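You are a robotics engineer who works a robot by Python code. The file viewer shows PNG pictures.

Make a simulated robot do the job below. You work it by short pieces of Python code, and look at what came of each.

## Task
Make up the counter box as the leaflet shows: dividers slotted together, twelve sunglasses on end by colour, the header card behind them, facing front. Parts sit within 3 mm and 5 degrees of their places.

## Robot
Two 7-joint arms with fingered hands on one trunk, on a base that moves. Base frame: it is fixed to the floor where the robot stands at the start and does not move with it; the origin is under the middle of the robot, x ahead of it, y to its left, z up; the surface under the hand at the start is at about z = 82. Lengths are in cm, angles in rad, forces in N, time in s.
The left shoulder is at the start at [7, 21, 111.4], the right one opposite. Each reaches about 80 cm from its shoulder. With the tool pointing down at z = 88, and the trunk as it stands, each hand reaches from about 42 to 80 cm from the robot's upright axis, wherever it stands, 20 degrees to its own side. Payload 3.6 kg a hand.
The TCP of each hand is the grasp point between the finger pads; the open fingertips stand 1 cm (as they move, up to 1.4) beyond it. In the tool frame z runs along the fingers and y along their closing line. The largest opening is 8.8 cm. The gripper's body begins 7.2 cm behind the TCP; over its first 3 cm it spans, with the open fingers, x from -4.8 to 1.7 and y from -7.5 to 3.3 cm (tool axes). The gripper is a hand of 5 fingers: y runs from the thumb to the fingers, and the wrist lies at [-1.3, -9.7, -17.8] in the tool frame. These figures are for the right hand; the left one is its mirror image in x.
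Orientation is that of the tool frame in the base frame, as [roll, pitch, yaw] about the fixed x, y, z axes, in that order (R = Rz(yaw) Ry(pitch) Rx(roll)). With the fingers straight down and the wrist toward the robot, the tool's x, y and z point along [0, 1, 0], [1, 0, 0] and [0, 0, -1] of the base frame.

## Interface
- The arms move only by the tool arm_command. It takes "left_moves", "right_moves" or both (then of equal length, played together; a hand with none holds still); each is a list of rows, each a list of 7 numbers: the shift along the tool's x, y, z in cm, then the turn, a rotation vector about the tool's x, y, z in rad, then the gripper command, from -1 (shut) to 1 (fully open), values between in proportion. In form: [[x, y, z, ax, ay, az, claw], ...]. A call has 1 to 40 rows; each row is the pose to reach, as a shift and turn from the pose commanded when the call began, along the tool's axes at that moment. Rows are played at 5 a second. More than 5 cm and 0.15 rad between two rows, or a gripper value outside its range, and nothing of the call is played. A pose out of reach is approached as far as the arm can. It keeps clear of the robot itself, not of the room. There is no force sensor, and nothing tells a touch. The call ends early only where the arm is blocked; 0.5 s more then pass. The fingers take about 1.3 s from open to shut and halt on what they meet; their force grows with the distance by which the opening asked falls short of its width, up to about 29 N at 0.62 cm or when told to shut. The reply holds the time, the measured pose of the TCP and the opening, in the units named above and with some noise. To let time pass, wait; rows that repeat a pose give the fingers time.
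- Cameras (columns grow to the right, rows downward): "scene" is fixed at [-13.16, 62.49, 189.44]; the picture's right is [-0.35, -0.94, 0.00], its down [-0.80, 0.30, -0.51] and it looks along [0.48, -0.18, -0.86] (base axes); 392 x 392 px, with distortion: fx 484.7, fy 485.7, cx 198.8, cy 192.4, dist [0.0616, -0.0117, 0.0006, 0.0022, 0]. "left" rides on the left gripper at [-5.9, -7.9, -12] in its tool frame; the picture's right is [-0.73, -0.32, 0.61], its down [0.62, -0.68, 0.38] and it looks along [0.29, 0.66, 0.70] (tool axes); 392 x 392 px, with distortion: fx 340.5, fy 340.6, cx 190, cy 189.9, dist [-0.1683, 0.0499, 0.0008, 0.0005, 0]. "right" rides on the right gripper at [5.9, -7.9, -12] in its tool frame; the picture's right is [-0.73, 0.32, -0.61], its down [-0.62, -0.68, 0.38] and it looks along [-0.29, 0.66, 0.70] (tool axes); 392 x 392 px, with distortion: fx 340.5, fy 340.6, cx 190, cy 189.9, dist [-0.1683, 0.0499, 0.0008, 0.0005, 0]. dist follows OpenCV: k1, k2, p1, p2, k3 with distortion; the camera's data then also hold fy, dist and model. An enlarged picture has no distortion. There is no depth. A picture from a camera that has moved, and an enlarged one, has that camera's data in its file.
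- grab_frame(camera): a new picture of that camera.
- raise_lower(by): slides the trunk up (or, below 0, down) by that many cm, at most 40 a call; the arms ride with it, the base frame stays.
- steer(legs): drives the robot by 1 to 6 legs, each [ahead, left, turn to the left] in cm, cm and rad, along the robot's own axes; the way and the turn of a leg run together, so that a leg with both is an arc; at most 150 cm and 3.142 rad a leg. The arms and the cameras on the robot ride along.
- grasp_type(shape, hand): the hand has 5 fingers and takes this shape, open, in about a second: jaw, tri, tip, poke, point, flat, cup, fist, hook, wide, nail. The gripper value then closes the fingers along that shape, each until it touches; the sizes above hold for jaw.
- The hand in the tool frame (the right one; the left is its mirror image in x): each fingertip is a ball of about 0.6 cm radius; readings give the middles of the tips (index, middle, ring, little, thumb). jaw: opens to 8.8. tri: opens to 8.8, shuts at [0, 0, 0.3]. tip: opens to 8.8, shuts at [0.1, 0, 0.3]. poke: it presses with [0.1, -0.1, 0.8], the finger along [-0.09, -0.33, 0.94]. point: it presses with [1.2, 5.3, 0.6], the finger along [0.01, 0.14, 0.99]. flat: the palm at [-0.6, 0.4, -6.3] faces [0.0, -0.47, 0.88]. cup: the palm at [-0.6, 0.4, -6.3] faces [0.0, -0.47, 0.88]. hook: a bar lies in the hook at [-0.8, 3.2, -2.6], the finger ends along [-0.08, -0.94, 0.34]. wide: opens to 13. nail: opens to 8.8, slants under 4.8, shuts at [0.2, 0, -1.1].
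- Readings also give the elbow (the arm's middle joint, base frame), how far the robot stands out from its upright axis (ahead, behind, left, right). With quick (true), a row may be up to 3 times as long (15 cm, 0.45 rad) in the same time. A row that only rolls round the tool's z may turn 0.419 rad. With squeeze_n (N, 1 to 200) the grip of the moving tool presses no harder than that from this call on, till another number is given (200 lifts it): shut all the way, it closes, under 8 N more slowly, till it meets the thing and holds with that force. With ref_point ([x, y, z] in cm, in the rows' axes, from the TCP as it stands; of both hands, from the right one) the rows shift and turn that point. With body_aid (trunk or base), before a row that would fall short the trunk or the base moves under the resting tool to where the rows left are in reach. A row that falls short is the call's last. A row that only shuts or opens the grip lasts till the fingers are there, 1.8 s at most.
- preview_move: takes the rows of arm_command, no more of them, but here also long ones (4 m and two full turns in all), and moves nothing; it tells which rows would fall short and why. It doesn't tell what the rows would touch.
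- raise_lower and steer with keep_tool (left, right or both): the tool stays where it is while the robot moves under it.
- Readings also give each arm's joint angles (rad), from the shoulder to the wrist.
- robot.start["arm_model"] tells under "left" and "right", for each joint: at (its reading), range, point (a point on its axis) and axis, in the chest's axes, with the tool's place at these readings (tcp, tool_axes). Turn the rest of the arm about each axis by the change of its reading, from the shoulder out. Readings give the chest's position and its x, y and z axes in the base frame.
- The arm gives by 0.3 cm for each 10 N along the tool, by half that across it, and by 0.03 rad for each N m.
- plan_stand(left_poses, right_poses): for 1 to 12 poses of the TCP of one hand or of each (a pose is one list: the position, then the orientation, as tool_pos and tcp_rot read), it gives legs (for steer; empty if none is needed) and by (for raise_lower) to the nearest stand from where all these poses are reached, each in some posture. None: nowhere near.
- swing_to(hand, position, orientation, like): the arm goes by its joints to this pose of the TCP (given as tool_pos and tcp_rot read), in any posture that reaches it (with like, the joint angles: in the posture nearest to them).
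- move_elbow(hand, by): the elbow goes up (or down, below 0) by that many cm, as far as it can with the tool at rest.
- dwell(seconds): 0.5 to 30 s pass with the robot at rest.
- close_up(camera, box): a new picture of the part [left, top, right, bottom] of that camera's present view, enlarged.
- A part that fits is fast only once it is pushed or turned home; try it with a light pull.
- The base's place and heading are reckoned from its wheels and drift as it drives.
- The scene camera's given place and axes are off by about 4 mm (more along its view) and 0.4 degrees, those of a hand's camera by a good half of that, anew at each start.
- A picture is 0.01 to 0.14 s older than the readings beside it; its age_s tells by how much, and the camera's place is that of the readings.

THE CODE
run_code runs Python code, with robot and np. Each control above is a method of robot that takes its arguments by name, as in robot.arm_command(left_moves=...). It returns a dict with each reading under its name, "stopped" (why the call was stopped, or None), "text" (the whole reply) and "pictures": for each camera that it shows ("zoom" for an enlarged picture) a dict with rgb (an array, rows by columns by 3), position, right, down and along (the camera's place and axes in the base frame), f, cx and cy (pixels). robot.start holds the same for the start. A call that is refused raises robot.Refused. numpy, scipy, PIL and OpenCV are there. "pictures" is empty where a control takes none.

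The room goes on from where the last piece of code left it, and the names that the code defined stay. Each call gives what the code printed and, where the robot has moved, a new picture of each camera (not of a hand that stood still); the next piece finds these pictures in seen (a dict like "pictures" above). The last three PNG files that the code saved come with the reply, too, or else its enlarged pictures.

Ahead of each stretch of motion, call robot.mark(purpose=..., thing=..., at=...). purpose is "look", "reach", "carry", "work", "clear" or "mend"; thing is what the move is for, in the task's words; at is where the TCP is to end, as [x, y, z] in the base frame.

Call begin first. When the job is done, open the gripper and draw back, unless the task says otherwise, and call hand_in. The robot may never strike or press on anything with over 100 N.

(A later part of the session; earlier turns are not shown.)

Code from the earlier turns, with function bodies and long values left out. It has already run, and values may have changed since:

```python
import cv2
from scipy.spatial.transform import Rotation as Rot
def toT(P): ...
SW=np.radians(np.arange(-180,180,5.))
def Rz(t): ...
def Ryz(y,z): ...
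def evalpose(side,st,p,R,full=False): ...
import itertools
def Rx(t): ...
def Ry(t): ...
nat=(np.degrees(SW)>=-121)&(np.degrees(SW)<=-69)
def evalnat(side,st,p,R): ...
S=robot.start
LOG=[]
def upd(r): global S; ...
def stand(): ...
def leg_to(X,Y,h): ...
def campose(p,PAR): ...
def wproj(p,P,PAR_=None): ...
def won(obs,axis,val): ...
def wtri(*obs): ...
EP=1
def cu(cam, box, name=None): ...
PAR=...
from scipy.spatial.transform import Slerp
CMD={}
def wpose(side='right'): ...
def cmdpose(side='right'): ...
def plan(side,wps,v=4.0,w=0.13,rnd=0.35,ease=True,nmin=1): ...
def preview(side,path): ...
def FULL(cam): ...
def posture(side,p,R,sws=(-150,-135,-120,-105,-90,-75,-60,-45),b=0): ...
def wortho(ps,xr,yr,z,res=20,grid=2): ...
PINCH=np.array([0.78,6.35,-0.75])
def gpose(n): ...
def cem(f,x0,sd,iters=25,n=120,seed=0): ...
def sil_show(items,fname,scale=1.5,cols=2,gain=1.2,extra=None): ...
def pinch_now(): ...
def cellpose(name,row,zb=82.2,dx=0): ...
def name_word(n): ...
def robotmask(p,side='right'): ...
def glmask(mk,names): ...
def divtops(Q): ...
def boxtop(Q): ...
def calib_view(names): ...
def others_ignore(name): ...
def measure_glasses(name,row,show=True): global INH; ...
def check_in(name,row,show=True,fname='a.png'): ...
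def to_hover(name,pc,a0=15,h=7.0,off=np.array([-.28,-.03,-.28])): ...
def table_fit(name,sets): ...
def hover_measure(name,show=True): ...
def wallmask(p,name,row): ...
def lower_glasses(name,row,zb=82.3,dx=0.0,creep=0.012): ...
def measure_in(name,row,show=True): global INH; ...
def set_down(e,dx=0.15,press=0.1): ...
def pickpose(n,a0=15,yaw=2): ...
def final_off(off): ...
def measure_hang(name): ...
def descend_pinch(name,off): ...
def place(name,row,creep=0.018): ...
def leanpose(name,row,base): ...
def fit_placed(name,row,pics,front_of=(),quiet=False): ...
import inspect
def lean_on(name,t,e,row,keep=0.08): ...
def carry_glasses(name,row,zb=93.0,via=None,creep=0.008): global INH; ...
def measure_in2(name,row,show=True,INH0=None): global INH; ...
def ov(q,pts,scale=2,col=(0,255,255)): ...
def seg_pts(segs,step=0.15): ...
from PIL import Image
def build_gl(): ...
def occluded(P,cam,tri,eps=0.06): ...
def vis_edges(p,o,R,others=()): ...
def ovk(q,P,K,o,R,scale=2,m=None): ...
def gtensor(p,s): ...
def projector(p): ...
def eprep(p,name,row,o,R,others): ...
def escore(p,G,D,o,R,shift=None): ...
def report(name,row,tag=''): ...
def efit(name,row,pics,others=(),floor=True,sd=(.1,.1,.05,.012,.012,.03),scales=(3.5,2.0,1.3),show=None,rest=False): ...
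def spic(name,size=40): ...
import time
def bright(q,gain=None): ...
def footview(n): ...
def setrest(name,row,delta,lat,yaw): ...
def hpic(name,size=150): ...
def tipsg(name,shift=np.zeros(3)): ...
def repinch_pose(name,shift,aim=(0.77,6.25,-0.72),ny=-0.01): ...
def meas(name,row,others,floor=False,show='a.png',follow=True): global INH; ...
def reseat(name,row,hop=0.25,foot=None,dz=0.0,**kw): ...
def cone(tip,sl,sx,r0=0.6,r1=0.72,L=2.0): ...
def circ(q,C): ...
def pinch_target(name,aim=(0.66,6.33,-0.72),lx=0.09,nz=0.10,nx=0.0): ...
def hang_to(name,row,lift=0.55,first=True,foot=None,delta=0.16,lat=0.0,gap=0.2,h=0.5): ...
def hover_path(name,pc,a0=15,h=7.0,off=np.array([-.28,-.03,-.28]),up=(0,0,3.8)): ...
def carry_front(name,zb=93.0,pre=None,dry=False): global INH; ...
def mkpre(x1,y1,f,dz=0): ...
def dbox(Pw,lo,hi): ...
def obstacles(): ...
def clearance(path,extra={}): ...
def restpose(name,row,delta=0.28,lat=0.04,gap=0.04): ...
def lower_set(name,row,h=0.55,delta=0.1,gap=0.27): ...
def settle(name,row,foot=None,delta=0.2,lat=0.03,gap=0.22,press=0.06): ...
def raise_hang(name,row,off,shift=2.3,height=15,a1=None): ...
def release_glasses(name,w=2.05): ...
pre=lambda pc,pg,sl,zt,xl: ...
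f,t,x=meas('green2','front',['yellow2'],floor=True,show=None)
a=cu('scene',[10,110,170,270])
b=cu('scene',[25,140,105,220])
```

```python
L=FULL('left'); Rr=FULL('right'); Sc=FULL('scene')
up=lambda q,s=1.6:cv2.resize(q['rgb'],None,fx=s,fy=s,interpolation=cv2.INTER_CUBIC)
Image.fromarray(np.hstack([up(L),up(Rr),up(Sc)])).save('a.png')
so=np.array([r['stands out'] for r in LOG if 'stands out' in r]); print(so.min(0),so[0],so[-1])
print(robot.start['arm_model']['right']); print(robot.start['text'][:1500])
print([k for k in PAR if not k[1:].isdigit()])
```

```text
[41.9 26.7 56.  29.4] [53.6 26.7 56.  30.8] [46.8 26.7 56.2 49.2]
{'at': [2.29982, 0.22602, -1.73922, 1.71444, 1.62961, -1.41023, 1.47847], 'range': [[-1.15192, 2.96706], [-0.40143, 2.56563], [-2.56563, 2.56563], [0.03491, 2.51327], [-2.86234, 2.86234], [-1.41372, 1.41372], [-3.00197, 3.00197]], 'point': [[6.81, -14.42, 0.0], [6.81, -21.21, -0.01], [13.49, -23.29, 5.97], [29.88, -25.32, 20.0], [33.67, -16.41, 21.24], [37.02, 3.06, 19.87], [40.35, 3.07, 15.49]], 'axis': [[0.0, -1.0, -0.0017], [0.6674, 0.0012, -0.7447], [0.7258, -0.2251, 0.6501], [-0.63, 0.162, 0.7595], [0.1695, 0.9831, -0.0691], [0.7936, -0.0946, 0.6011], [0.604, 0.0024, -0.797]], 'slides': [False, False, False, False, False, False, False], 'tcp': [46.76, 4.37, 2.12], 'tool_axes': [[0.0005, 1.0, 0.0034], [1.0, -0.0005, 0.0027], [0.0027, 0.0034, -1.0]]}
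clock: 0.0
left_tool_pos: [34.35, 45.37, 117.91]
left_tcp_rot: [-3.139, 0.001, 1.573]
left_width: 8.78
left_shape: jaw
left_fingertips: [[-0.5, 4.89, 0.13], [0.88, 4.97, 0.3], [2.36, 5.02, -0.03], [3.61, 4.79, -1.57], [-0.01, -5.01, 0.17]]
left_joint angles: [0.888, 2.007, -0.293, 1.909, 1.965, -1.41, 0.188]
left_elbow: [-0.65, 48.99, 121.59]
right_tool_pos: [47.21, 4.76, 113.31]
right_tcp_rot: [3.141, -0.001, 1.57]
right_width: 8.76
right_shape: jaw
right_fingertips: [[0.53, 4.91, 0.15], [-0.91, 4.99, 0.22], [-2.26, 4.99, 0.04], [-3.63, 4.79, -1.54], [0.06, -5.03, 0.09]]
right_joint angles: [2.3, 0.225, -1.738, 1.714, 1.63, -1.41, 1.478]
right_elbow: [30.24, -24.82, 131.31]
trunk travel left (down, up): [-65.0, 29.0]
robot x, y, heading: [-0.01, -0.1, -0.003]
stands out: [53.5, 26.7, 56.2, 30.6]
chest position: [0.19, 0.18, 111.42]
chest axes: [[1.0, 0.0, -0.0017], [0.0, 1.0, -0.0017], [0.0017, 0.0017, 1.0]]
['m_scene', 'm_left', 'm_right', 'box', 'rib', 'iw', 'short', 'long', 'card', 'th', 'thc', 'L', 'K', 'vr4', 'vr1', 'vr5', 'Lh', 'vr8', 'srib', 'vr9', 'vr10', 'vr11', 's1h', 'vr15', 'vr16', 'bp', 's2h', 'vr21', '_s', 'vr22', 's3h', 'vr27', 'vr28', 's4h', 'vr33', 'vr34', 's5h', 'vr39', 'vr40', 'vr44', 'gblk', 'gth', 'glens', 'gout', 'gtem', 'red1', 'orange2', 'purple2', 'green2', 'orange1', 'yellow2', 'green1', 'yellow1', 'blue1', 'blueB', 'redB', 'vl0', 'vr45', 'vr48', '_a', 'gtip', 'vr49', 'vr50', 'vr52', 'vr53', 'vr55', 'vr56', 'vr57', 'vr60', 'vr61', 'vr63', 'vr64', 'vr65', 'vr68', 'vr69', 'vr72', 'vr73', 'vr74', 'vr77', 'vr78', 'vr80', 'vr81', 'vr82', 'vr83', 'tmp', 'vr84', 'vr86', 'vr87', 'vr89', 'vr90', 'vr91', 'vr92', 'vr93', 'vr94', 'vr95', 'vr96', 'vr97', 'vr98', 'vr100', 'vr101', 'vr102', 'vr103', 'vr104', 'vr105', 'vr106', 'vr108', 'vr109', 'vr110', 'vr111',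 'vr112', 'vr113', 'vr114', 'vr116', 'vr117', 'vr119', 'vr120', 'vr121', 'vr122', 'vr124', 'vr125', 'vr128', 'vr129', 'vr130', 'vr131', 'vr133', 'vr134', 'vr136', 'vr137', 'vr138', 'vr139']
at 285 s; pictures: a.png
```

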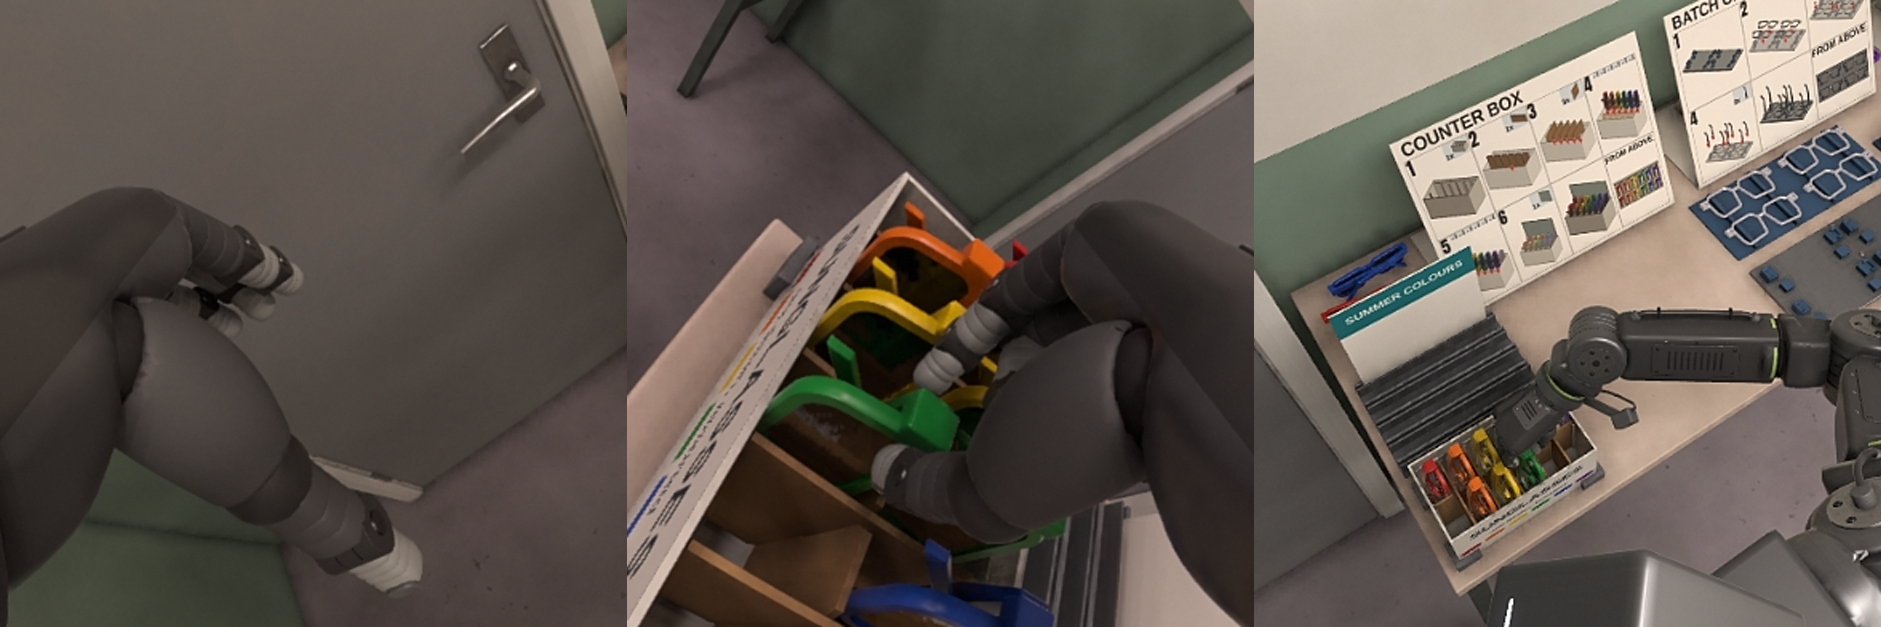

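```python
a=cu('scene',[332,0,392,60]); b=cu('scene',[262,0,392,130])
Image.fromarray(np.hstack([up(a,2),up(b,2)])).save('a.png')
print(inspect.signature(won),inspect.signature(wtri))
for nm,q,uv in [('door foot',L,(425/1.6,487/1.6)),('door foot2',L,(620/1.6,348/1.6)),('corner',L,(278/1.6,545/1.6)),('leftwall',L,(302/1.6,620/1.6)),('stool',Rr,((683-627)/1.6,95/1.6)),('stool2',Rr,((772-627)/1.6,42/1.6)),('wall',Rr,((900-627)/1.6,170/1.6)),('doorpost',Sc,((1390-1254)/1.6,515/1.6)),('door',Sc,((1256-1254)/1.6,560/1.6))]:
    print(nm,np.round(won(q,uv,0),1))
```

```text
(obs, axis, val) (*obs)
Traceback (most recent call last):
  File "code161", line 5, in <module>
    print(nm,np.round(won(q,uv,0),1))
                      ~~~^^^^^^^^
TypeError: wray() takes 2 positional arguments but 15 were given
at 285 s; pictures: a.png
```

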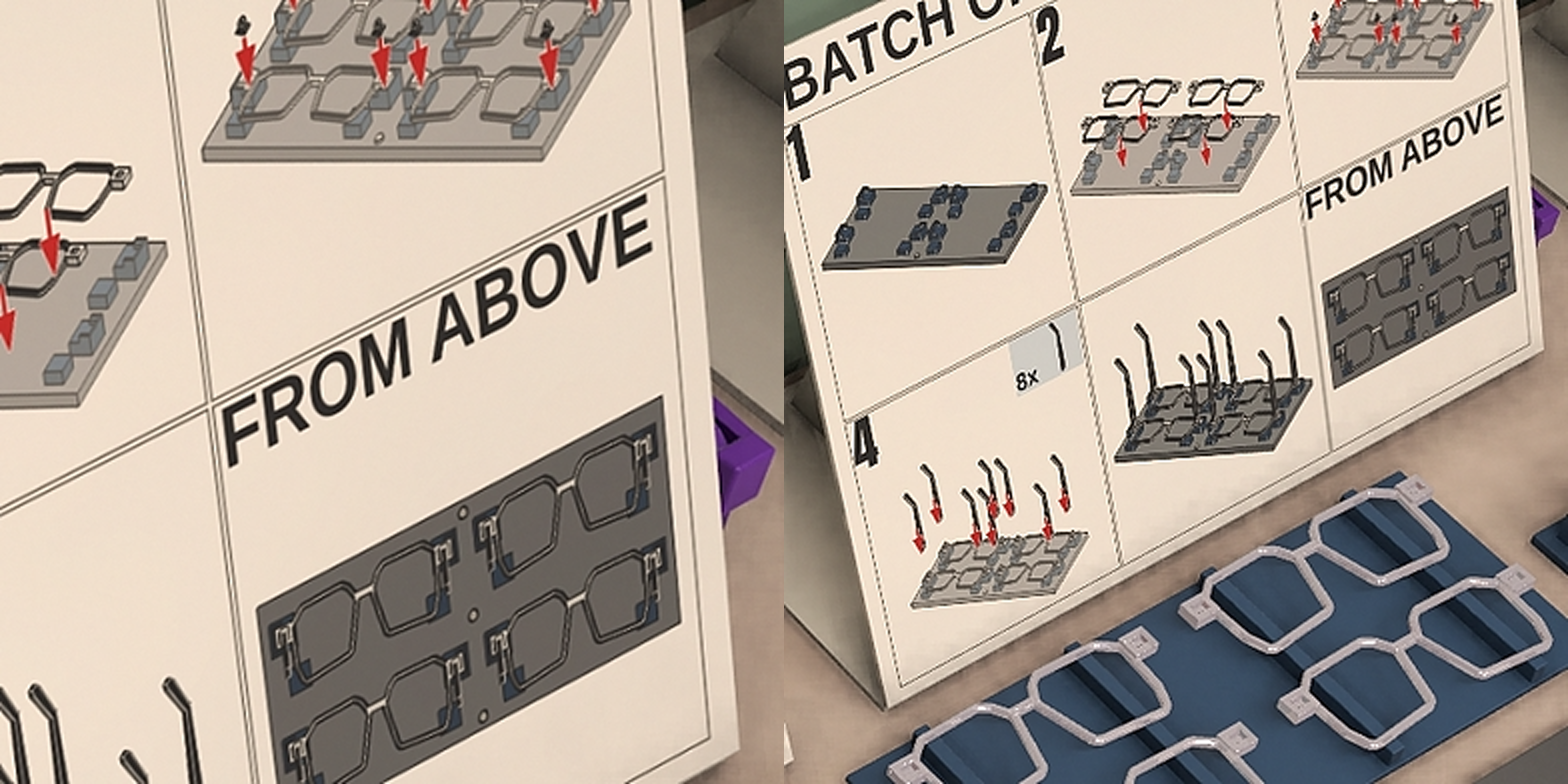

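```python
for nm,uv,z in [('blk top R',(772/2,455/2),85.86),('blk top back',(735/2,403/2),85.86),('blk low',(762/2,487/2),84.5),('leaflet2 BR',(738/2,750/2),81.9)]:
    print(nm,np.round(won((a,uv),2,z),1))
print('leaflet2 BL',won((b,((888-784)/2,708/2)),2,81.9),'BR',won((b,((1543-784)/2,352/2)),2,81.9))
for nm,q,uv in [('door foot',L,(425/1.6,487/1.6)),('door foot2',L,(620/1.6,348/1.6)),('corner',L,(278/1.6,545/1.6)),('leftwall',L,(302/1.6,620/1.6)),('stool',Rr,((683-627)/1.6,95/1.6)),('stool2',Rr,((772-627)/1.6,42/1.6)),('wall',Rr,((900-627)/1.6,170/1.6)),('doorpost',Sc,((1390-1254)/1.6,515/1.6)),('door',Sc,((1256-1254)/1.6,560/1.6))]:
    print(nm,np.round(won((q,uv),2,0),1))
print('handle base',won((L,(510/1.6,70/1.6)),0,84),'end',won((L,(463/1.6,153/1.6)),0,78.5))
pics=[(k,v) for k,v in globals().items() if isinstance(v,dict) and 'rgb' in v and 'position' in v]; print([k for k,v in pics])
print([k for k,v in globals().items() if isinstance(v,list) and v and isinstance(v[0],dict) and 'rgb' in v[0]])
print([(i,list(r['pictures'])) for i,r in enumerate(LOG) if r.get('pictures')][:20])
```

```text
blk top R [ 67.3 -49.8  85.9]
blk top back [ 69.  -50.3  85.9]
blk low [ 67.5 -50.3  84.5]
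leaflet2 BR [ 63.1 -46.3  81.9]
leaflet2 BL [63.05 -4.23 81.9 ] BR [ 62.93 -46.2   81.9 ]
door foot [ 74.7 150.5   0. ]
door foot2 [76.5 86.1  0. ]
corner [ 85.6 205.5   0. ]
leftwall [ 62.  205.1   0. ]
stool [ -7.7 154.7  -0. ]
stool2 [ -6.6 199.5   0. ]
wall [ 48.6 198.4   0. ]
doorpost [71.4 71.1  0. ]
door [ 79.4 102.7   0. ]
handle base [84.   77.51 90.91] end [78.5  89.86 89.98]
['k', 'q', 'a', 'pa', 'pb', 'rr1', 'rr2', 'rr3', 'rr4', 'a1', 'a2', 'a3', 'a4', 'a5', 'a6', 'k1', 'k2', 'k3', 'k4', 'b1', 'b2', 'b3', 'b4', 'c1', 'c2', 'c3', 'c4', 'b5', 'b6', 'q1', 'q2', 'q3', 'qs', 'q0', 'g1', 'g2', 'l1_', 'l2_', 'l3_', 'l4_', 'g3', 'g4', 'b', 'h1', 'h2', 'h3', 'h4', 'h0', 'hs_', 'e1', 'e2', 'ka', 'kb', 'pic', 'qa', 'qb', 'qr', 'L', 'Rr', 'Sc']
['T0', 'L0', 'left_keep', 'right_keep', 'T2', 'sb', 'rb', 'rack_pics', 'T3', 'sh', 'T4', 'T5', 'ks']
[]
at 285 s; pictures: none, as the robot has not moved
```

```python
allp=[]
for k_,v_ in list(globals().items()):
    if isinstance(v_,dict) and 'rgb' in v_ and 'position' in v_ and 'cam' in v_: allp.append((k_,v_))
    if isinstance(v_,list) and v_ and isinstance(v_[0],dict) and 'rgb' in v_[0]: allp+=[('%s[%d]'%(k_,i),w) for i,w in enumerate(v_) if isinstance(w,dict) and 'cam' in w]
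hits=[]
for k_,v_ in allp:
    try:
        c=campose(v_,PAR); uv=wproj(v_,np.array([72,-50,85.])); al=toT(v_['along'])
        if (np.array([72,-50,85.])-c[0])@al>0 and (uv>-10).all() and (uv<400).all(): hits.append((k_,v_)); print(k_,v_['cam'],c[0].round(0),uv.round(0),round(v_['f']))
    except Exception as e: pass
st=robot.start['pictures']; print(list(st))
ims=[up(st[c],1.3) for c in st]; Image.fromarray(np.hstack(ims)).save('a.png')
c=cu('scene',[376,20,392,46]); Image.fromarray(up(bright(c),2)).save('b.png')
```

```text
q scene [  1.  63. 189.] [[380.  28.]] 485
a scene [  1.  63. 189.] [[312. 182.]] 3212
b scene [  1.  63. 189.] [[353.  86.]] 1478
Sc scene [  1.  63. 189.] [[380.  28.]] 485
['scene', 'right', 'left']
at 285 s; pictures: a.png, b.png
```

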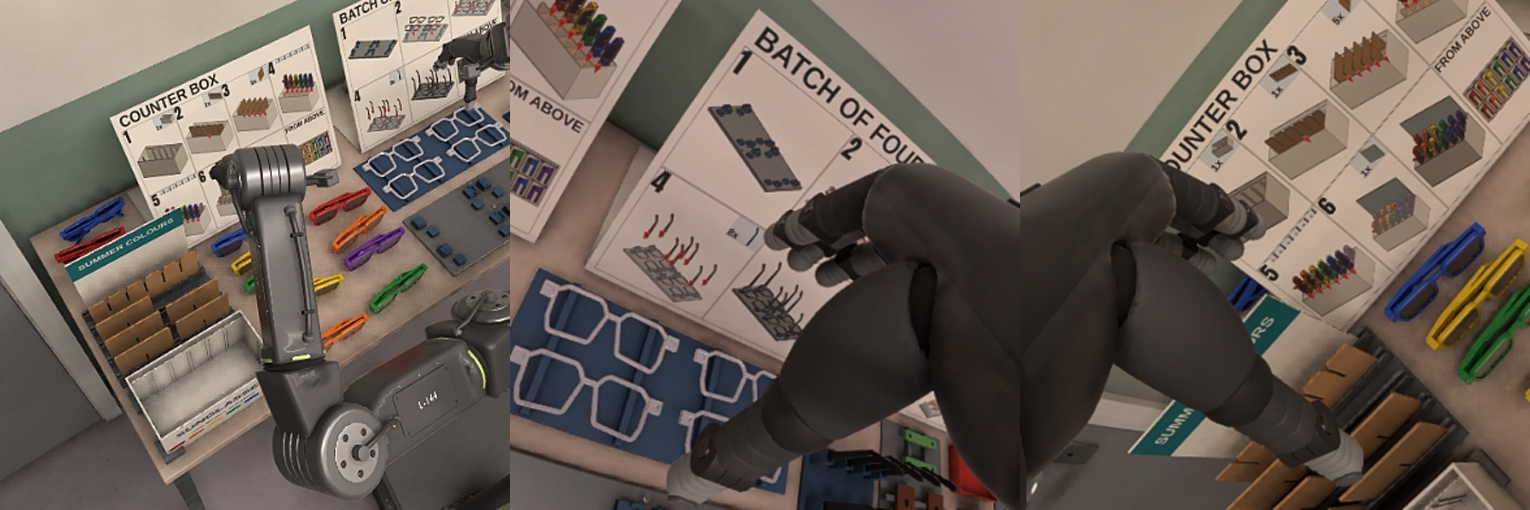

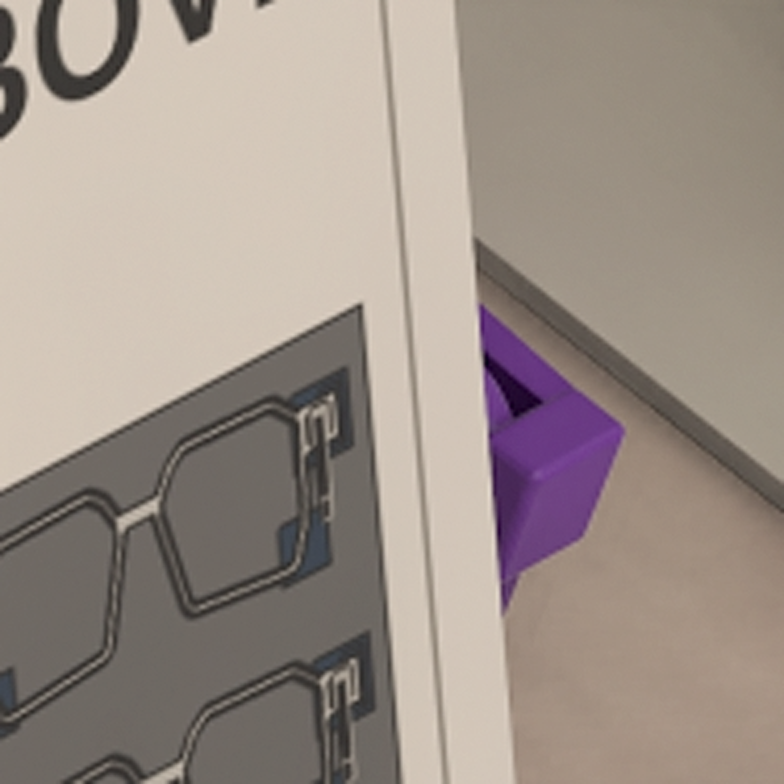

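```python
a=cu('scene',[70,70,170,170]); b=cu('scene',[210,0,310,100]); c=cu('scene',[225,70,305,150]); d=cu('scene',[80,120,150,190])
Image.fromarray(np.vstack([np.hstack([up(a,2),up(b,2)]),np.hstack([up(c,2),up(d,2)])])).save('a.png')
```

```text
at 285 s; pictures: a.png
```

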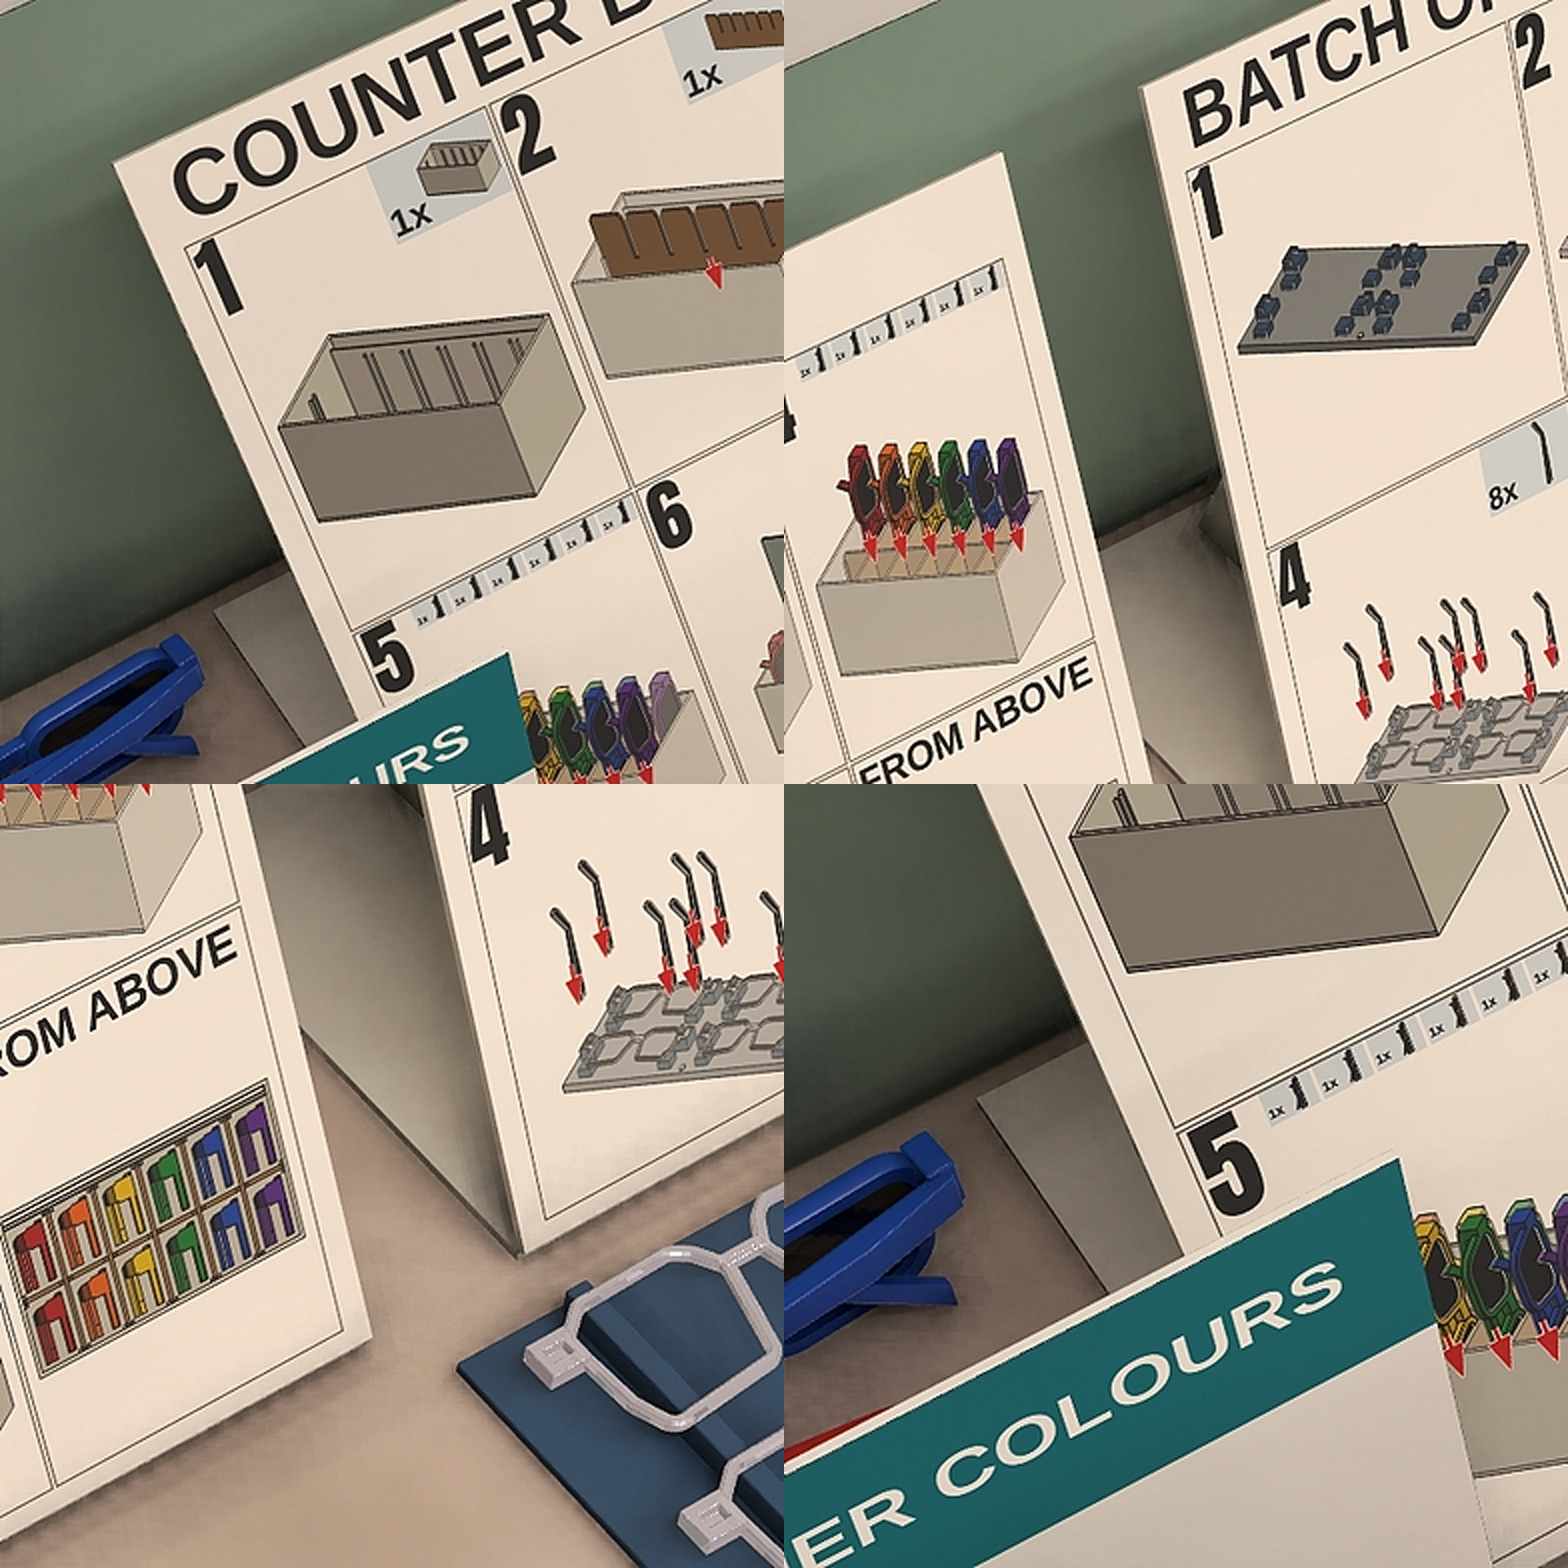

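```python
pl=won((d,((977-784)/2,(1099-784)/2)),2,82.2); print('plate1 rear left',pl.round(1),won((d,((1105-784)/2,(1287-784)/2)),2,82.2).round(1))
br=won((c,(370/2,(1338-784)/2)),2,82.1); bl2=won((c,(522/2,(1257-784)/2)),2,81.9); print('L1 BR',br.round(1),'L2 BL',bl2.round(1))
print('L1 TL',won((a,(114/2,161/2)),1,pl[1]).round(1),'L1 TR',won((b,((1002-784)/2,152/2)),1,br[1]).round(1),'L2 TL',won((b,((1143-784)/2,87/2)),1,bl2[1]).round(1))
print('wall foot',won((d,(2/2,(1160-784)/2)),2,81.9).round(1),won((d,((1075-784)/2,(1030-784)/2)),2,81.9).round(1))
e=cu('scene',[376,20,392,46]); 
for nm,uv,z in [('top near R',(624,430),85.86),('top near L',(532,478),85.86),('top far L',(492,437),85.86),('temple far',(480,305),85.75),('bottom R',(583,537),84.44),('bottom L',(510,578),84.44),('plate3 a',(476,270),81.9),('plate3 b',(783,512),81.9),('plate3 top a',(476,240),82.2)]:
    print(nm,won((e,(uv[0]/2,uv[1]/2)),2,z).round(2))
Image.fromarray(up(bright(e),2)).save('b.png')
```

```text
plate1 rear left [81.9 43.5 82.2] [75.3 43.5 82.2]
L1 BR [63.   1.5 82.1] L2 BL [63.  -4.1 81.9]
L1 TL [ 77.6  43.5 108.6] L1 TR [ 77.9   1.5 108.2] L2 TL [ 77.9  -4.1 108.1]
wall foot [83.1 48.1 81.9] [82.7 40.5 81.9]
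top near R [ 67.33 -49.95  85.86]
top near L [ 67.34 -48.69  85.86]
top far L [ 67.99 -48.78  85.86]
temple far [ 69.52 -50.17  85.75]
bottom R [ 67.34 -50.04  84.44]
bottom L [ 67.32 -49.    84.44]
plate3 a [ 72.48 -54.74  81.9 ]
plate3 b [ 68.07 -54.78  81.9 ]
plate3 top a [ 72.61 -54.74  82.2 ]
at 285 s; pictures: b.png
```

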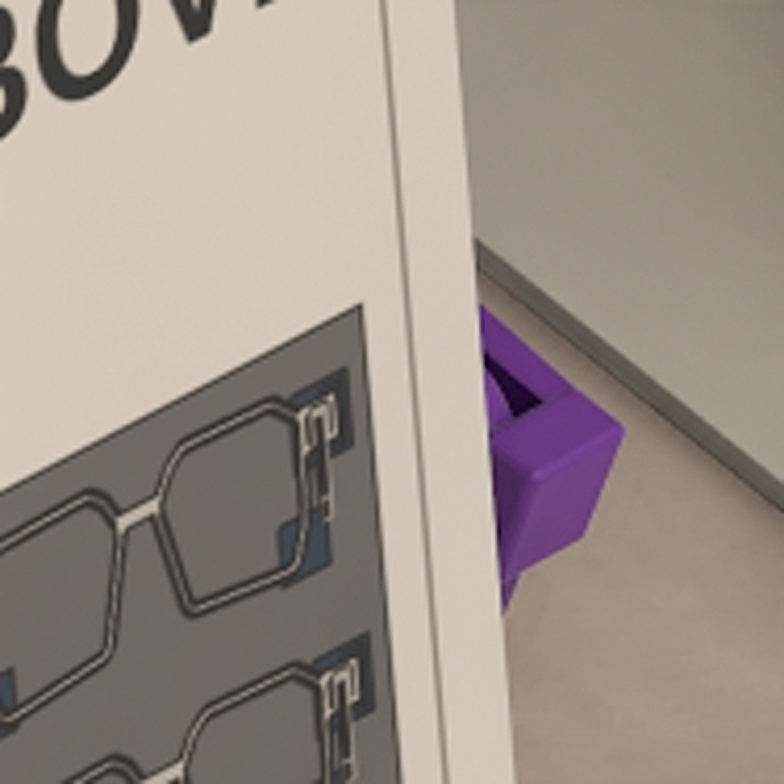

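```python
print(np.degrees(SW).round(0),np.degrees(SW[nat]).round(0))
def pickR(n,a0=15,t=0,end=1,thumb='lens',aim=None):
    """tool pose for a pinch on a hinge block; a0: pitch toward the far end, t: roll that brings the wrist over the pinch"""
    o,R=gpose(n); s=1 if thumb=='lens' else -1; y=s*np.array([1.,0,0]); z=np.array([0,-end*np.sin(np.radians(a0)),-np.cos(np.radians(a0))])
    Rt=np.c_[np.cross(y,z),y,z]@Rx(np.radians(t)); Rt=R@Rt
    if aim is None: aim=np.array([0.78,6.2,-0.72]) if end==1 else np.array([0.62,-6.45,-0.72])
    return o+R@aim-Rt@np.array([0.05,0,0.3]),Rt
for t in (0,18):
    p_,R_=pickR('redB',0,t,thumb='temple'); print(t,p_.round(1),'wrist',(p_+R_@[-1.3,-9.7,-17.8]).round(1),'cam',(p_+R_@[5.9,-7.9,-12]).round(1))
# what swivel does the robot use?
print(S['right_joint angles']); posture('right',*cmdpose()[:2])
```

```text
[-180. -175. -170. -165. -160. -155. -150. -145. -140. -135. -130. -125. -120. -115. -110. -105. -100.  -95.  -90.  -85.  -80.  -75.  -70.  -65.
  -60.  -55.  -50.  -45.  -40.  -35.  -30.  -25.  -20.  -15.  -10.   -5.    0.    5.   10.   15.   20.   25.   30.   35.   40.   45.   50.   55.
   60.   65.   70.   75.   80.   85.   90.   95.  100.  105.  110.  115.  120.  125.  130.  135.  140.  145.  150.  155.  160.  165.  170.  175.] [-120. -115. -110. -105. -100.  -95.  -90.  -85.  -80.  -75.  -70.]
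0 [71.6 49.3 85.4] wrist [ 61.9  49.  103.2] cam [64.4 56.  97.4]
18 [71.7 49.3 85.4] wrist [ 67.9  48.4 105.3] cam [68.5 55.6 99.3]
[0.686, 0.829, -1.101, 1.904, 1.426, -0.951, -0.789]
  sw -150 [ 1.91  0.37 -2.79  1.89 -2.1  -0.29 -2.82] [ 27.  28. 139.] -0.22
  sw -135 [ 1.81  0.56 -2.58  1.89 -3.05 -0.17 -1.99] [ 25.  23. 136.] -0.19
  sw -120 [ 1.64  0.72 -2.33  1.89  2.17 -0.27 -1.06] [ 23.  19. 132.] 0.24
  sw -105 [ 1.4   0.84 -1.99  1.89  1.8  -0.47 -0.82] [ 21.  17. 127.] 0.57
  sw -90 [ 1.09  0.88 -1.6   1.89  1.6  -0.68 -0.76] [ 18.  16. 122.] 0.62
  sw -75 [ 0.78  0.85 -1.2   1.89  1.47 -0.9  -0.78] [ 15.  17. 117.] 0.51
  sw -60 [ 0.52  0.74 -0.86  1.89  1.34 -1.11 -0.82] [ 13.  19. 112.] 0.3
  sw -45 [ 0.35  0.58 -0.59  1.89  1.22 -1.32 -0.88] [ 10.  22. 108.] 0.09
at 285 s; pictures: none, as the robot has not moved
```

```python
def placeR(name,row,thumb,zb=82.2,lx=0.0,nz=0.07):
    od,Rd=cellpose(name,row,zb); s=1 if thumb=='lens' else -1
    Rt=Ry(lx)@Rx(nz)@Ryz([0,s,0],[0,0,-1]); return od+Rd@PINCH-Rt@np.array([0,0,0.25]),Rt
def pickset(n,a0,t=0):
    p_,R_=pickR(n,a0,t,thumb='temple'); p2,R2=pickR(n,15,0,thumb='temple')
    return [(p_,R_),(p_-R_[:,2]*7,R_),(p2+[-3,4,15],R2)]
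def placeset(n): return [placeR(n,'front','temple',zb) for zb in (82.2,94)]
def valid_stand(X,Y,h):  # base about 28 cm round; table leg at (30,61); trunk must clear the table top
    return np.hypot(X-29,Y-61)>33 and (X<8 or Y>84)
def search3(side,poses,Xs,Ys,Hs,Zs,top=6):
    res=[]
    for st in itertools.product(Xs,Ys,np.radians(Hs),Zs):
        if not valid_stand(*st[:3]): continue
        m=9
        for p,R in poses:
            m=min(m,evalnat(side,st,p,R))
            if m<0: break
        res.append((m,st))
    res.sort(key=lambda r:-r[0])
    return [(round(float(m),2),int(st[0]),int(st[1]),round(np.degrees(st[2])),int(st[3])) for m,st in res[:top]]
t0=time.time()
Xs=[-14,-8,-2,4]; Ys=[20,28,36,44,52,60]; Hs=[-60,-45,-30,-15,0]; Zs=[120,130,138]
print('L pick',search3('left',pickset('blueB',-25)+pickset('redB',-10),Xs,Ys,Hs,Zs))
print('L place',search3('left',placeset('blueB')+placeset('redB'),Xs,Ys,Hs,Zs))
print('L both',search3('left',pickset('blueB',-25)+pickset('redB',-10)+placeset('blueB')+placeset('redB'),Xs,Ys,Hs,Zs))
print(time.time()-t0)
```

```text
L pick [(0.52, -8, 52, -60, 120), (0.46, -8, 44, -60, 120), (0.41, -8, 60, -60, 120), (0.4, -2, 36, -45, 130), (0.4, -2, 28, -30, 120), (0.39, -2, 44, -45, 130)]
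L place [(-0.0, -8, 60, -60, 138), (-0.0, -2, 28, -45, 130), (-0.01, -14, 52, -60, 138), (-0.01, -2, 36, -60, 130), (-0.01, 4, 20, -45, 120), (-0.01, -14, 60, -60, 130)]
L both [(-0.01, 4, 20, -60, 130), (-0.01, -2, 36, -60, 130), (-0.01, 4, 20, -45, 120), (-0.01, 4, 20, -60, 120), (-0.01, 4, 28, -60, 130), (-0.02, 4, 36, -15, 130)]
1.5771548748016357
at 285 s; pictures: none, as the robot has not moved
```

```python
natL=np.where((np.degrees(SW)>=59)&(np.degrees(SW)<=121))[0]; natR=np.where((np.degrees(SW)<=-59)&(np.degrees(SW)>=-121))[0]
def evalnat(side,st,p,R):
    r=evalpose(side,st,p,R,True)
    if r==-1: return -1
    Q,E,m=r
    return min(m[0][natR if side=='right' else natL].max(),Q[0,0,3]-0.25)
Xs=[-14,-8,-2,4]; Ys=[12,20,28,36,44,52,60]; Hs=[-60,-45,-30,-15,0]; Zs=[120,126,132,138]
PK=pickset('blueB',-25)+pickset('redB',-10); PLc=placeset('blueB')+placeset('redB')
print('L pick',search3('left',PK,Xs,Ys,Hs,Zs)); print('L place',search3('left',PLc,Xs,Ys,Hs,Zs)); print('L both',search3('left',PK+PLc,Xs,Ys,Hs,Zs))
print('L blue',search3('left',pickset('blueB',-25)+placeset('blueB'),Xs,Ys,Hs,Zs)); print('L red',search3('left',pickset('redB',-10)+placeset('redB'),Xs,Ys,Hs,Zs))
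Xs=[-14,-6,2,10,18,26]; Ys=[68,76,84,92,100,108]; Hs=[-45,-30,-15,0,15,30,45]
PK=pickset('blueB',-30,8)+pickset('redB',-15,18)
print('R pick',search3('right',PK,Xs,Ys,Hs,Zs)); print('R place',search3('right',PLc,Xs,Ys,Hs,Zs)); print('R both',search3('right',PK+PLc,Xs,Ys,Hs,Zs))
```

```text
L pick [(0.44, 4, 28, -30, 132), (0.41, 4, 28, -15, 126), (0.41, 4, 20, -15, 120), (0.36, 4, 36, -30, 132), (0.36, 4, 36, -45, 138), (0.36, 4, 28, -15, 120)]
L place [(0.66, -14, 60, -15, 138), (0.62, -14, 52, 0, 138), (0.61, -14, 52, -15, 138), (0.6, -14, 60, -15, 132), (0.59, -14, 52, 0, 132), (0.58, -14, 44, 0, 138)]
L both [(0.01, 4, 36, 0, 120), (-0.0, 4, 28, -15, 126), (-0.0, -2, 28, -45, 126), (-0.01, 4, 12, -45, 126), (-0.02, 4, 36, -30, 132), (-0.02, -2, 36, -60, 126)]
L blue [(0.06, -8, 52, -45, 120), (0.03, -8, 60, -60, 120), (0.01, 4, 36, 0, 120), (0.01, -8, 44, -45, 120), (-0.0, 4, 28, -15, 126), (-0.0, -2, 28, -45, 126)]
L red [(0.14, 4, 36, 0, 132), (0.12, 4, 36, 0, 126), (0.11, 4, 36, -15, 138), (0.1, -2, 44, -15, 120), (0.09, 4, 28, 0, 132), (0.08, -2, 44, -30, 138)]
R pick [(0.58, 26, 100, 0, 132), (0.56, 26, 100, 0, 138), (0.54, 26, 100, -15, 132), (0.51, 18, 100, 0, 126), (0.5, 10, 92, 15, 126), (0.49, 26, 108, 0, 132)]
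R place [(0.12, 2, 108, -45, 138), (0.11, -6, 108, -30, 138), (0.1, 10, 108, -45, 138), (0.1, -14, 108, 0, 138), (0.09, 18, 108, -45, 138), (0.08, -6, 108, -15, 138)]
R both [(-0.01, 26, 100, 15, 132), (-0.01, 26, 100, 0, 138), (-0.01, 10, 92, 30, 132), (-0.02, 26, 100, 0, 126), (-0.02, 26, 108, 45, 126), (-0.03, 26, 100, 45, 120)]
at 285 s; pictures: none, as the robot has not moved
```

```python
PAR['purpleB']=np.array([74.3,-48.72,85.86,0,0,-np.pi/2])
for a0,t in [(45,15),(35,15),(25,15)]:
    p_,R_=pickR('purpleB',a0,t,end=-1,thumb='lens'); print(a0,t,p_.round(1),'wrist',(p_+R_@[-1.3,-9.7,-17.8]).round(1),'cam',(p_+R_@[5.9,-7.9,-12]).round(1),'low',(p_+R_@[-4.8,0,-5]).round(1),'y',R_[:,1].round(2),'z',R_[:,2].round(2))
    poses=[(p_,R_),(p_-R_[:,2]*9,R_),(p_+[-12,0,14],R_)]
    print('  ',search3('right',poses,[-8,-4,0,4],[-20,-12,-4,4,12],[-30,-15,0],[112,118,124,132]))
```

```text
45 15 [ 67.6 -49.4  85.3] wrist [ 52.8 -44.7  98.3] cam [ 62.1 -44.9  99.1] low [ 60.8 -50.7  85.3] y [ 0.18 -0.97 -0.18] z [ 0.68  0.26 -0.68]
   [(0.62, 4, 4, 0, 124), (0.56, 0, 4, 0, 118), (0.54, 4, 4, -15, 112), (0.51, 4, 4, 0, 118), (0.48, 4, 4, -15, 118), (0.47, 4, -4, 0, 132)]
35 15 [ 67.6 -49.4  85.3] wrist [ 55.3 -44.7 100.7] cam [ 64.7 -44.9  99.9] low [ 60.9 -50.7  86.6] y [ 0.15 -0.97 -0.21] z [ 0.55  0.26 -0.79]
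   [(0.52, 4, 4, 0, 124), (0.44, 4, 4, -15, 112), (0.44, 4, -4, 0, 132), (0.43, 4, -4, -15, 124), (0.42, 0, -4, 0, 124), (0.41, 0, 4, 0, 118)]
25 15 [ 67.7 -49.4  85.4] wrist [ 58.2 -44.7 102.7] cam [ 67.3 -44.9 100.2] low [ 61.3 -50.7  87.7] y [ 0.11 -0.97 -0.23] z [ 0.41  0.26 -0.88]
   [(0.36, 4, 4, 0, 124), (0.32, 4, -4, 0, 132), (0.32, 4, -4, -15, 118), (0.31, 0, -4, 0, 124), (0.3, 4, -12, -15, 124), (0.29, 4, -4, -15, 112)]
at 285 s; pictures: none, as the robot has not moved
```

```python
a=cu('scene',[312,40,392,120]); b=cu('scene',[312,110,392,190])
im=wortho([FULL('scene'),a,b],(26,70),(-56,-4),82.3,res=14,grid=4)
Image.fromarray(np.hstack([cv2.resize(a['rgb'],(im.shape[0],im.shape[0]),interpolation=cv2.INTER_CUBIC),im])).save('a.png')
st=dict(robot.start['pictures']['right']); st['cam']='right'; st['ep']=0; st['view']='r0'
Image.fromarray(cv2.resize(st['rgb'][292:392,200:392],None,fx=5,fy=5,interpolation=cv2.INTER_CUBIC)).save('b.png')
```

```text
at 285 s; pictures: a.png, b.png
```

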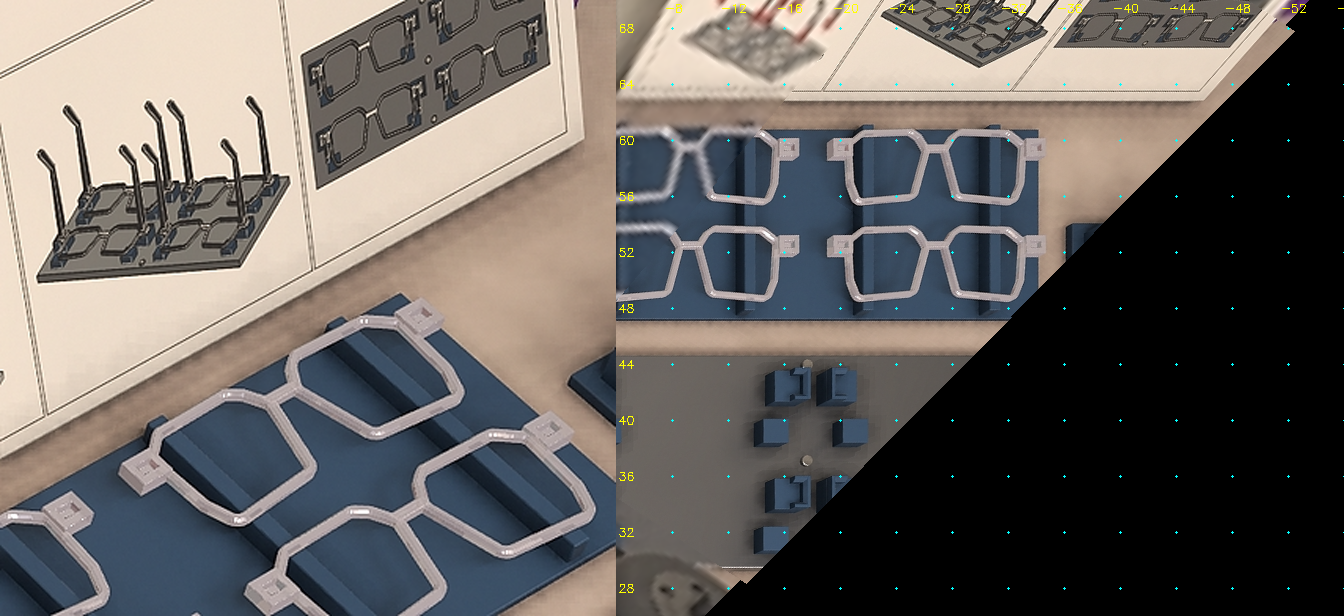

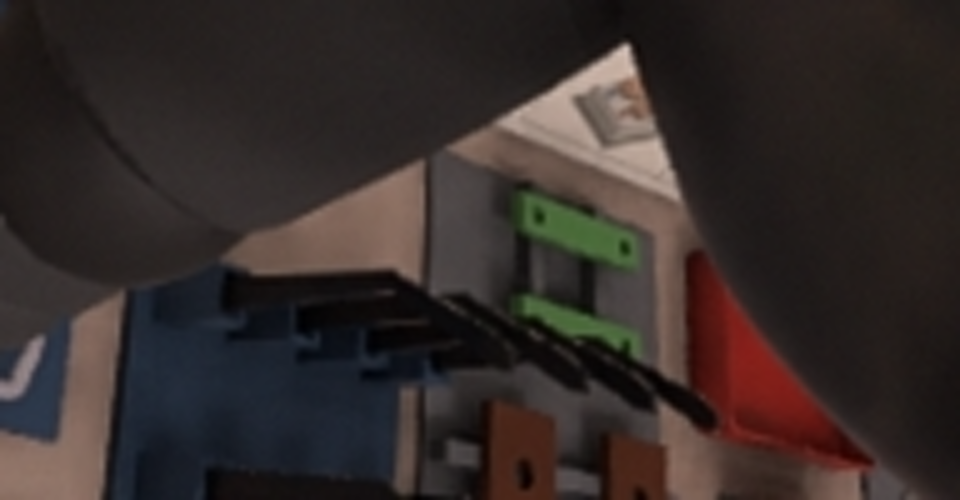

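```python
g_=lambda u,v:(200+(u+0.5)/5-0.5,292+(v+0.5)/5-0.5)
print(campose(st,PAR)[0].round(1))
for nm,uv,z in [('tray TL',(128,290),82.2),('tray TR',(397,385),82.2),('t1 base',(228,293),84),('t2 base',(298,313),84),('t3 base',(365,335),84),('grey TL',(428,155),82.2),('grey TR',(648,235),82.2),('row2',(208,480),84)]:
    print(nm,won((st,g_(*uv)),2,z).round(1))
b1=won((st,g_(228,293)),2,84)
for nm,uv in [('t1 bend',(395,278)),('t1 tip',(512,362))]: print(nm,won((st,g_(*uv)),1,b1[1]).round(1))
b4=b1+3*(won((st,g_(298,313)),2,84)-b1); print(b4.round(1),won((st,g_(714,422)),1,b4[1]).round(1))
```

```text
[ 41.5   1.8 125.1]
tray TL [ 53.1 -36.   82.2]
tray TR [ 53.2 -48.4  82.2]
t1 base [ 53.5 -38.5  84. ]
t2 base [ 53.7 -41.6  84. ]
t3 base [ 53.8 -44.8  84. ]
grey TL [ 61.2 -50.1  82.2]
grey TR [ 62.  -63.6  82.2]
row2 [ 48.4 -38.2  84. ]
t1 bend [ 53.6 -38.5  90.6]
t1 tip [ 51.3 -38.5  94.5]
[ 54.1 -47.8  84. ] [ 51.9 -47.8  94.2]
at 285 s; pictures: none, as the robot has not moved
```

```python
p_,R_=pickR('purpleB',28,20,end=-1,thumb='lens',aim=np.array([0.62,-6.4,-0.72])); print(p_.round(1),'wrist',(p_+R_@[-1.3,-9.7,-17.8]).round(1),'cam',(p_+R_@[5.9,-7.9,-12]).round(1),'low',(p_+R_@[-4.8,0,-5]).round(1),'y',R_[:,1].round(2),'z',R_[:,2].round(2))
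poses=[(p_,R_),(p_-R_[:,2]*9,R_),(p_+[-14,2,18],R_)]
for Z in (132.4,126,120):
    print(Z,search3('right',poses,[-4,-2,0],[-24,-18,-12,-6,0,6],[-15,0,15,30],[Z]))
for st_ in [(0,-8,0,132.4),(0,-12,15,132.4),(0,-6,0,124)]:
    print(st_)
    for pp,RR in poses:
        Q,E,m=evalpose('right',(st_[0],st_[1],np.radians(st_[2]),st_[3]),pp,RR,True)
        print('   ',[(int(np.degrees(SW[i])),round(float(m[0,i]),2)) for i in natR[::2]],Q[0,natR[6]].round(2),E[natR[6]].round(0))
```

```text
[ 67.7 -49.4  85.4] wrist [ 57.2 -46.4 102.5] cam [ 66.4 -46.1 100.5] low [ 61.3 -51.2  87.3] y [ 0.16 -0.94 -0.3 ] z [ 0.44  0.34 -0.83]
132.4 [(0.27, -2, -12, 15, 132), (0.27, 0, -6, 15, 132), (0.23, -4, -18, 15, 132), (0.21, 0, 0, 30, 132), (0.21, -2, -18, 15, 132), (0.2, 0, -12, 15, 132)]
126 [(0.32, 0, -6, 0, 126), (0.3, -2, -12, 0, 126), (0.24, 0, -12, 0, 126), (0.23, -2, -18, 0, 126), (0.2, 0, -18, 0, 126), (0.19, -4, -6, 15, 126)]
120 [(0.3, 0, -18, -15, 120), (0.27, -4, -12, 0, 120), (0.25, -4, -18, 0, 120), (0.25, -2, -6, 0, 120), (0.24, 0, 0, 0, 120), (0.23, 0, -24, -15, 120)]
(0, -8, 0, 132.4)
Traceback (most recent call last):
  File "code172", line 8, in <module>
    Q,E,m=evalpose('right',(st_[0],st_[1],np.radians(st_[2]),st_[3]),pp,RR,True)
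    ^^^^^
TypeError: cannot unpack non-iterable int object
at 285 s; pictures: none, as the robot has not moved
```

```python
def margins(side,st_,poses):
    nt=natR if side=='right' else natL
    for pp,RR in poses:
        r=evalpose(side,(st_[0],st_[1],np.radians(st_[2]),st_[3]),pp,RR,True)
        if r==-1: print('    out'); continue
        Q,E,m=r; i0=nt[len(nt)//2]
        print('   ',[(int(round(np.degrees(SW[i]))),round(float(m[0,i]),2)) for i in nt[::3]],Q[0,i0].round(2),E[i0].round(0))
for st_ in [(0,-8,15,132.4),(0,-8,0,124),(0,-10,8,126),(0,-10,20,132.4)]:
    print(st_); margins('right',st_,poses)
```

```text
(0, -8, 15, 132.4)
    [(-120, 0.73), (-105, 0.73), (-90, 0.73), (-75, 0.68), (-60, 0.63)] [ 0.68  0.9  -1.02  0.77  0.82 -0.66  2.03] [ 32. -45. 117.]
    [(-120, 0.62), (-105, 0.68), (-90, 0.56), (-75, 0.46), (-60, 0.37)] [ 0.38  1.18 -0.67  1.23  0.79 -0.85  2.09] [ 26. -52. 121.]
    [(-120, -1.91), (-105, -0.58), (-90, 0.23), (-75, 0.08), (-60, -0.05)] [-0.79  1.31  0.54  1.98  0.75 -1.18  2.32] [ 17. -56. 126.]
(0, -8, 0, 124)
    [(-120, 0.51), (-105, 0.68), (-90, 0.59), (-75, 0.52), (-60, 0.45)] [ 1.11  0.69 -1.41  0.79  0.94 -0.82  2.  ] [ 30. -46. 113.]
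    [(-120, 0.36), (-105, 0.55), (-90, 0.42), (-75, 0.31), (-60, 0.21)] [ 1.16  0.98 -1.38  1.2   0.94 -0.99  2.06] [ 25. -53. 117.]
    [(-120, -0.16), (-105, 0.29), (-90, 0.1), (-75, -0.07), (-60, -0.22)] [ 1.36  1.31 -1.44  1.9   0.97 -1.31  2.31] [ 17. -58. 122.]
(0, -10, 8, 126)
    [(-120, 0.55), (-105, 0.67), (-90, 0.57), (-75, 0.48), (-60, 0.41)] [ 0.93  0.89 -1.26  0.98  0.82 -0.85  2.15] [ 30. -49. 114.]
    [(-120, 0.31), (-105, 0.54), (-90, 0.41), (-75, 0.29), (-60, 0.19)] [ 0.89  1.16 -1.13  1.35  0.85 -1.    2.15] [ 26. -55. 118.]
    [(-120, -0.53), (-105, -0.23), (-90, 0.09), (-75, -0.08), (-60, -0.23)] [ 0.51  1.47 -0.64  2.01  0.9  -1.32  2.38] [ 18. -60. 123.]
(0, -10, 20, 132.4)
    [(-120, 0.59), (-105, 0.72), (-90, 0.7), (-75, 0.63), (-60, 0.57)] [ 0.49  1.   -0.83  0.93  0.73 -0.71  2.15] [ 32. -47. 117.]
    [(-120, 0.53), (-105, 0.65), (-90, 0.53), (-75, 0.43), (-60, 0.34)] [ 0.03  1.21 -0.32  1.34  0.74 -0.88  2.15] [ 26. -53. 121.]
    [(-120, -1.45), (-105, -0.52), (-90, 0.12), (-75, 0.06), (-60, -0.07)] [-1.03  1.21  0.77  2.05  0.73 -1.21  2.36] [ 18. -57. 126.]
at 285 s; pictures: none, as the robot has not moved
```

```python
def drive(X,Y,hdeg,by=None,**kw):
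    global EP
    s0=stand(); leg=leg_to(X,Y,np.radians(hdeg)); print('  leg',np.round(leg,2))
    upd(robot.steer(legs=[leg],**kw)); s1=stand(); dR=Rz(s1[2]-s0[2])
    for side in list(CMD):
        p,R,g=CMD[side]; CMD[side]=(dR@(p-[s0[0],s0[1],0])+[s1[0],s1[1],0],dR@R,g)
    PAR['d%d'%(EP+1)]=PAR['d%d'%EP].copy(); EP+=1
    print('  stand',np.round(s1,2),'stopped',S['stopped'],{k:(wpose(k)[0]-cmdpose(k)[0]).round(2).tolist() for k in CMD})
def in_stand(p,R,s_to,s_now):
    dR=Rz(s_now[2]-s_to[2]); return dR@(np.array(p,float)-[s_to[0],s_to[1],0])+[s_now[0],s_now[1],0],dR@R
print(PAR['d1'],list(CMD))
pP,RP=pickR('purpleB',28,20,end=-1,thumb='lens',aim=np.array([0.62,-6.4,-0.72]))
Rtr=Slerp([0,1],Rot.from_matrix([Ryz([1,0,0],[0,0,-1]),RP]))(0.45).as_matrix()
ptr,Rtr0=in_stand([51,-41,105],Rtr,(0,-8,np.radians(15)),stand()); pc,Rc,g=cmdpose()
path=plan('right',[(pc+[0,-0.05,3.5],None,None),(ptr,Rtr0,None)],v=[2,4],w=0.145); print(ptr,preview('right',path),len(path))
```

```text
[ 0.61 -0.36 -0.15  0.  ] ['right']
[ 32.79  13.91 105.  ] every row is in reach 21
at 285 s; pictures: scene
```

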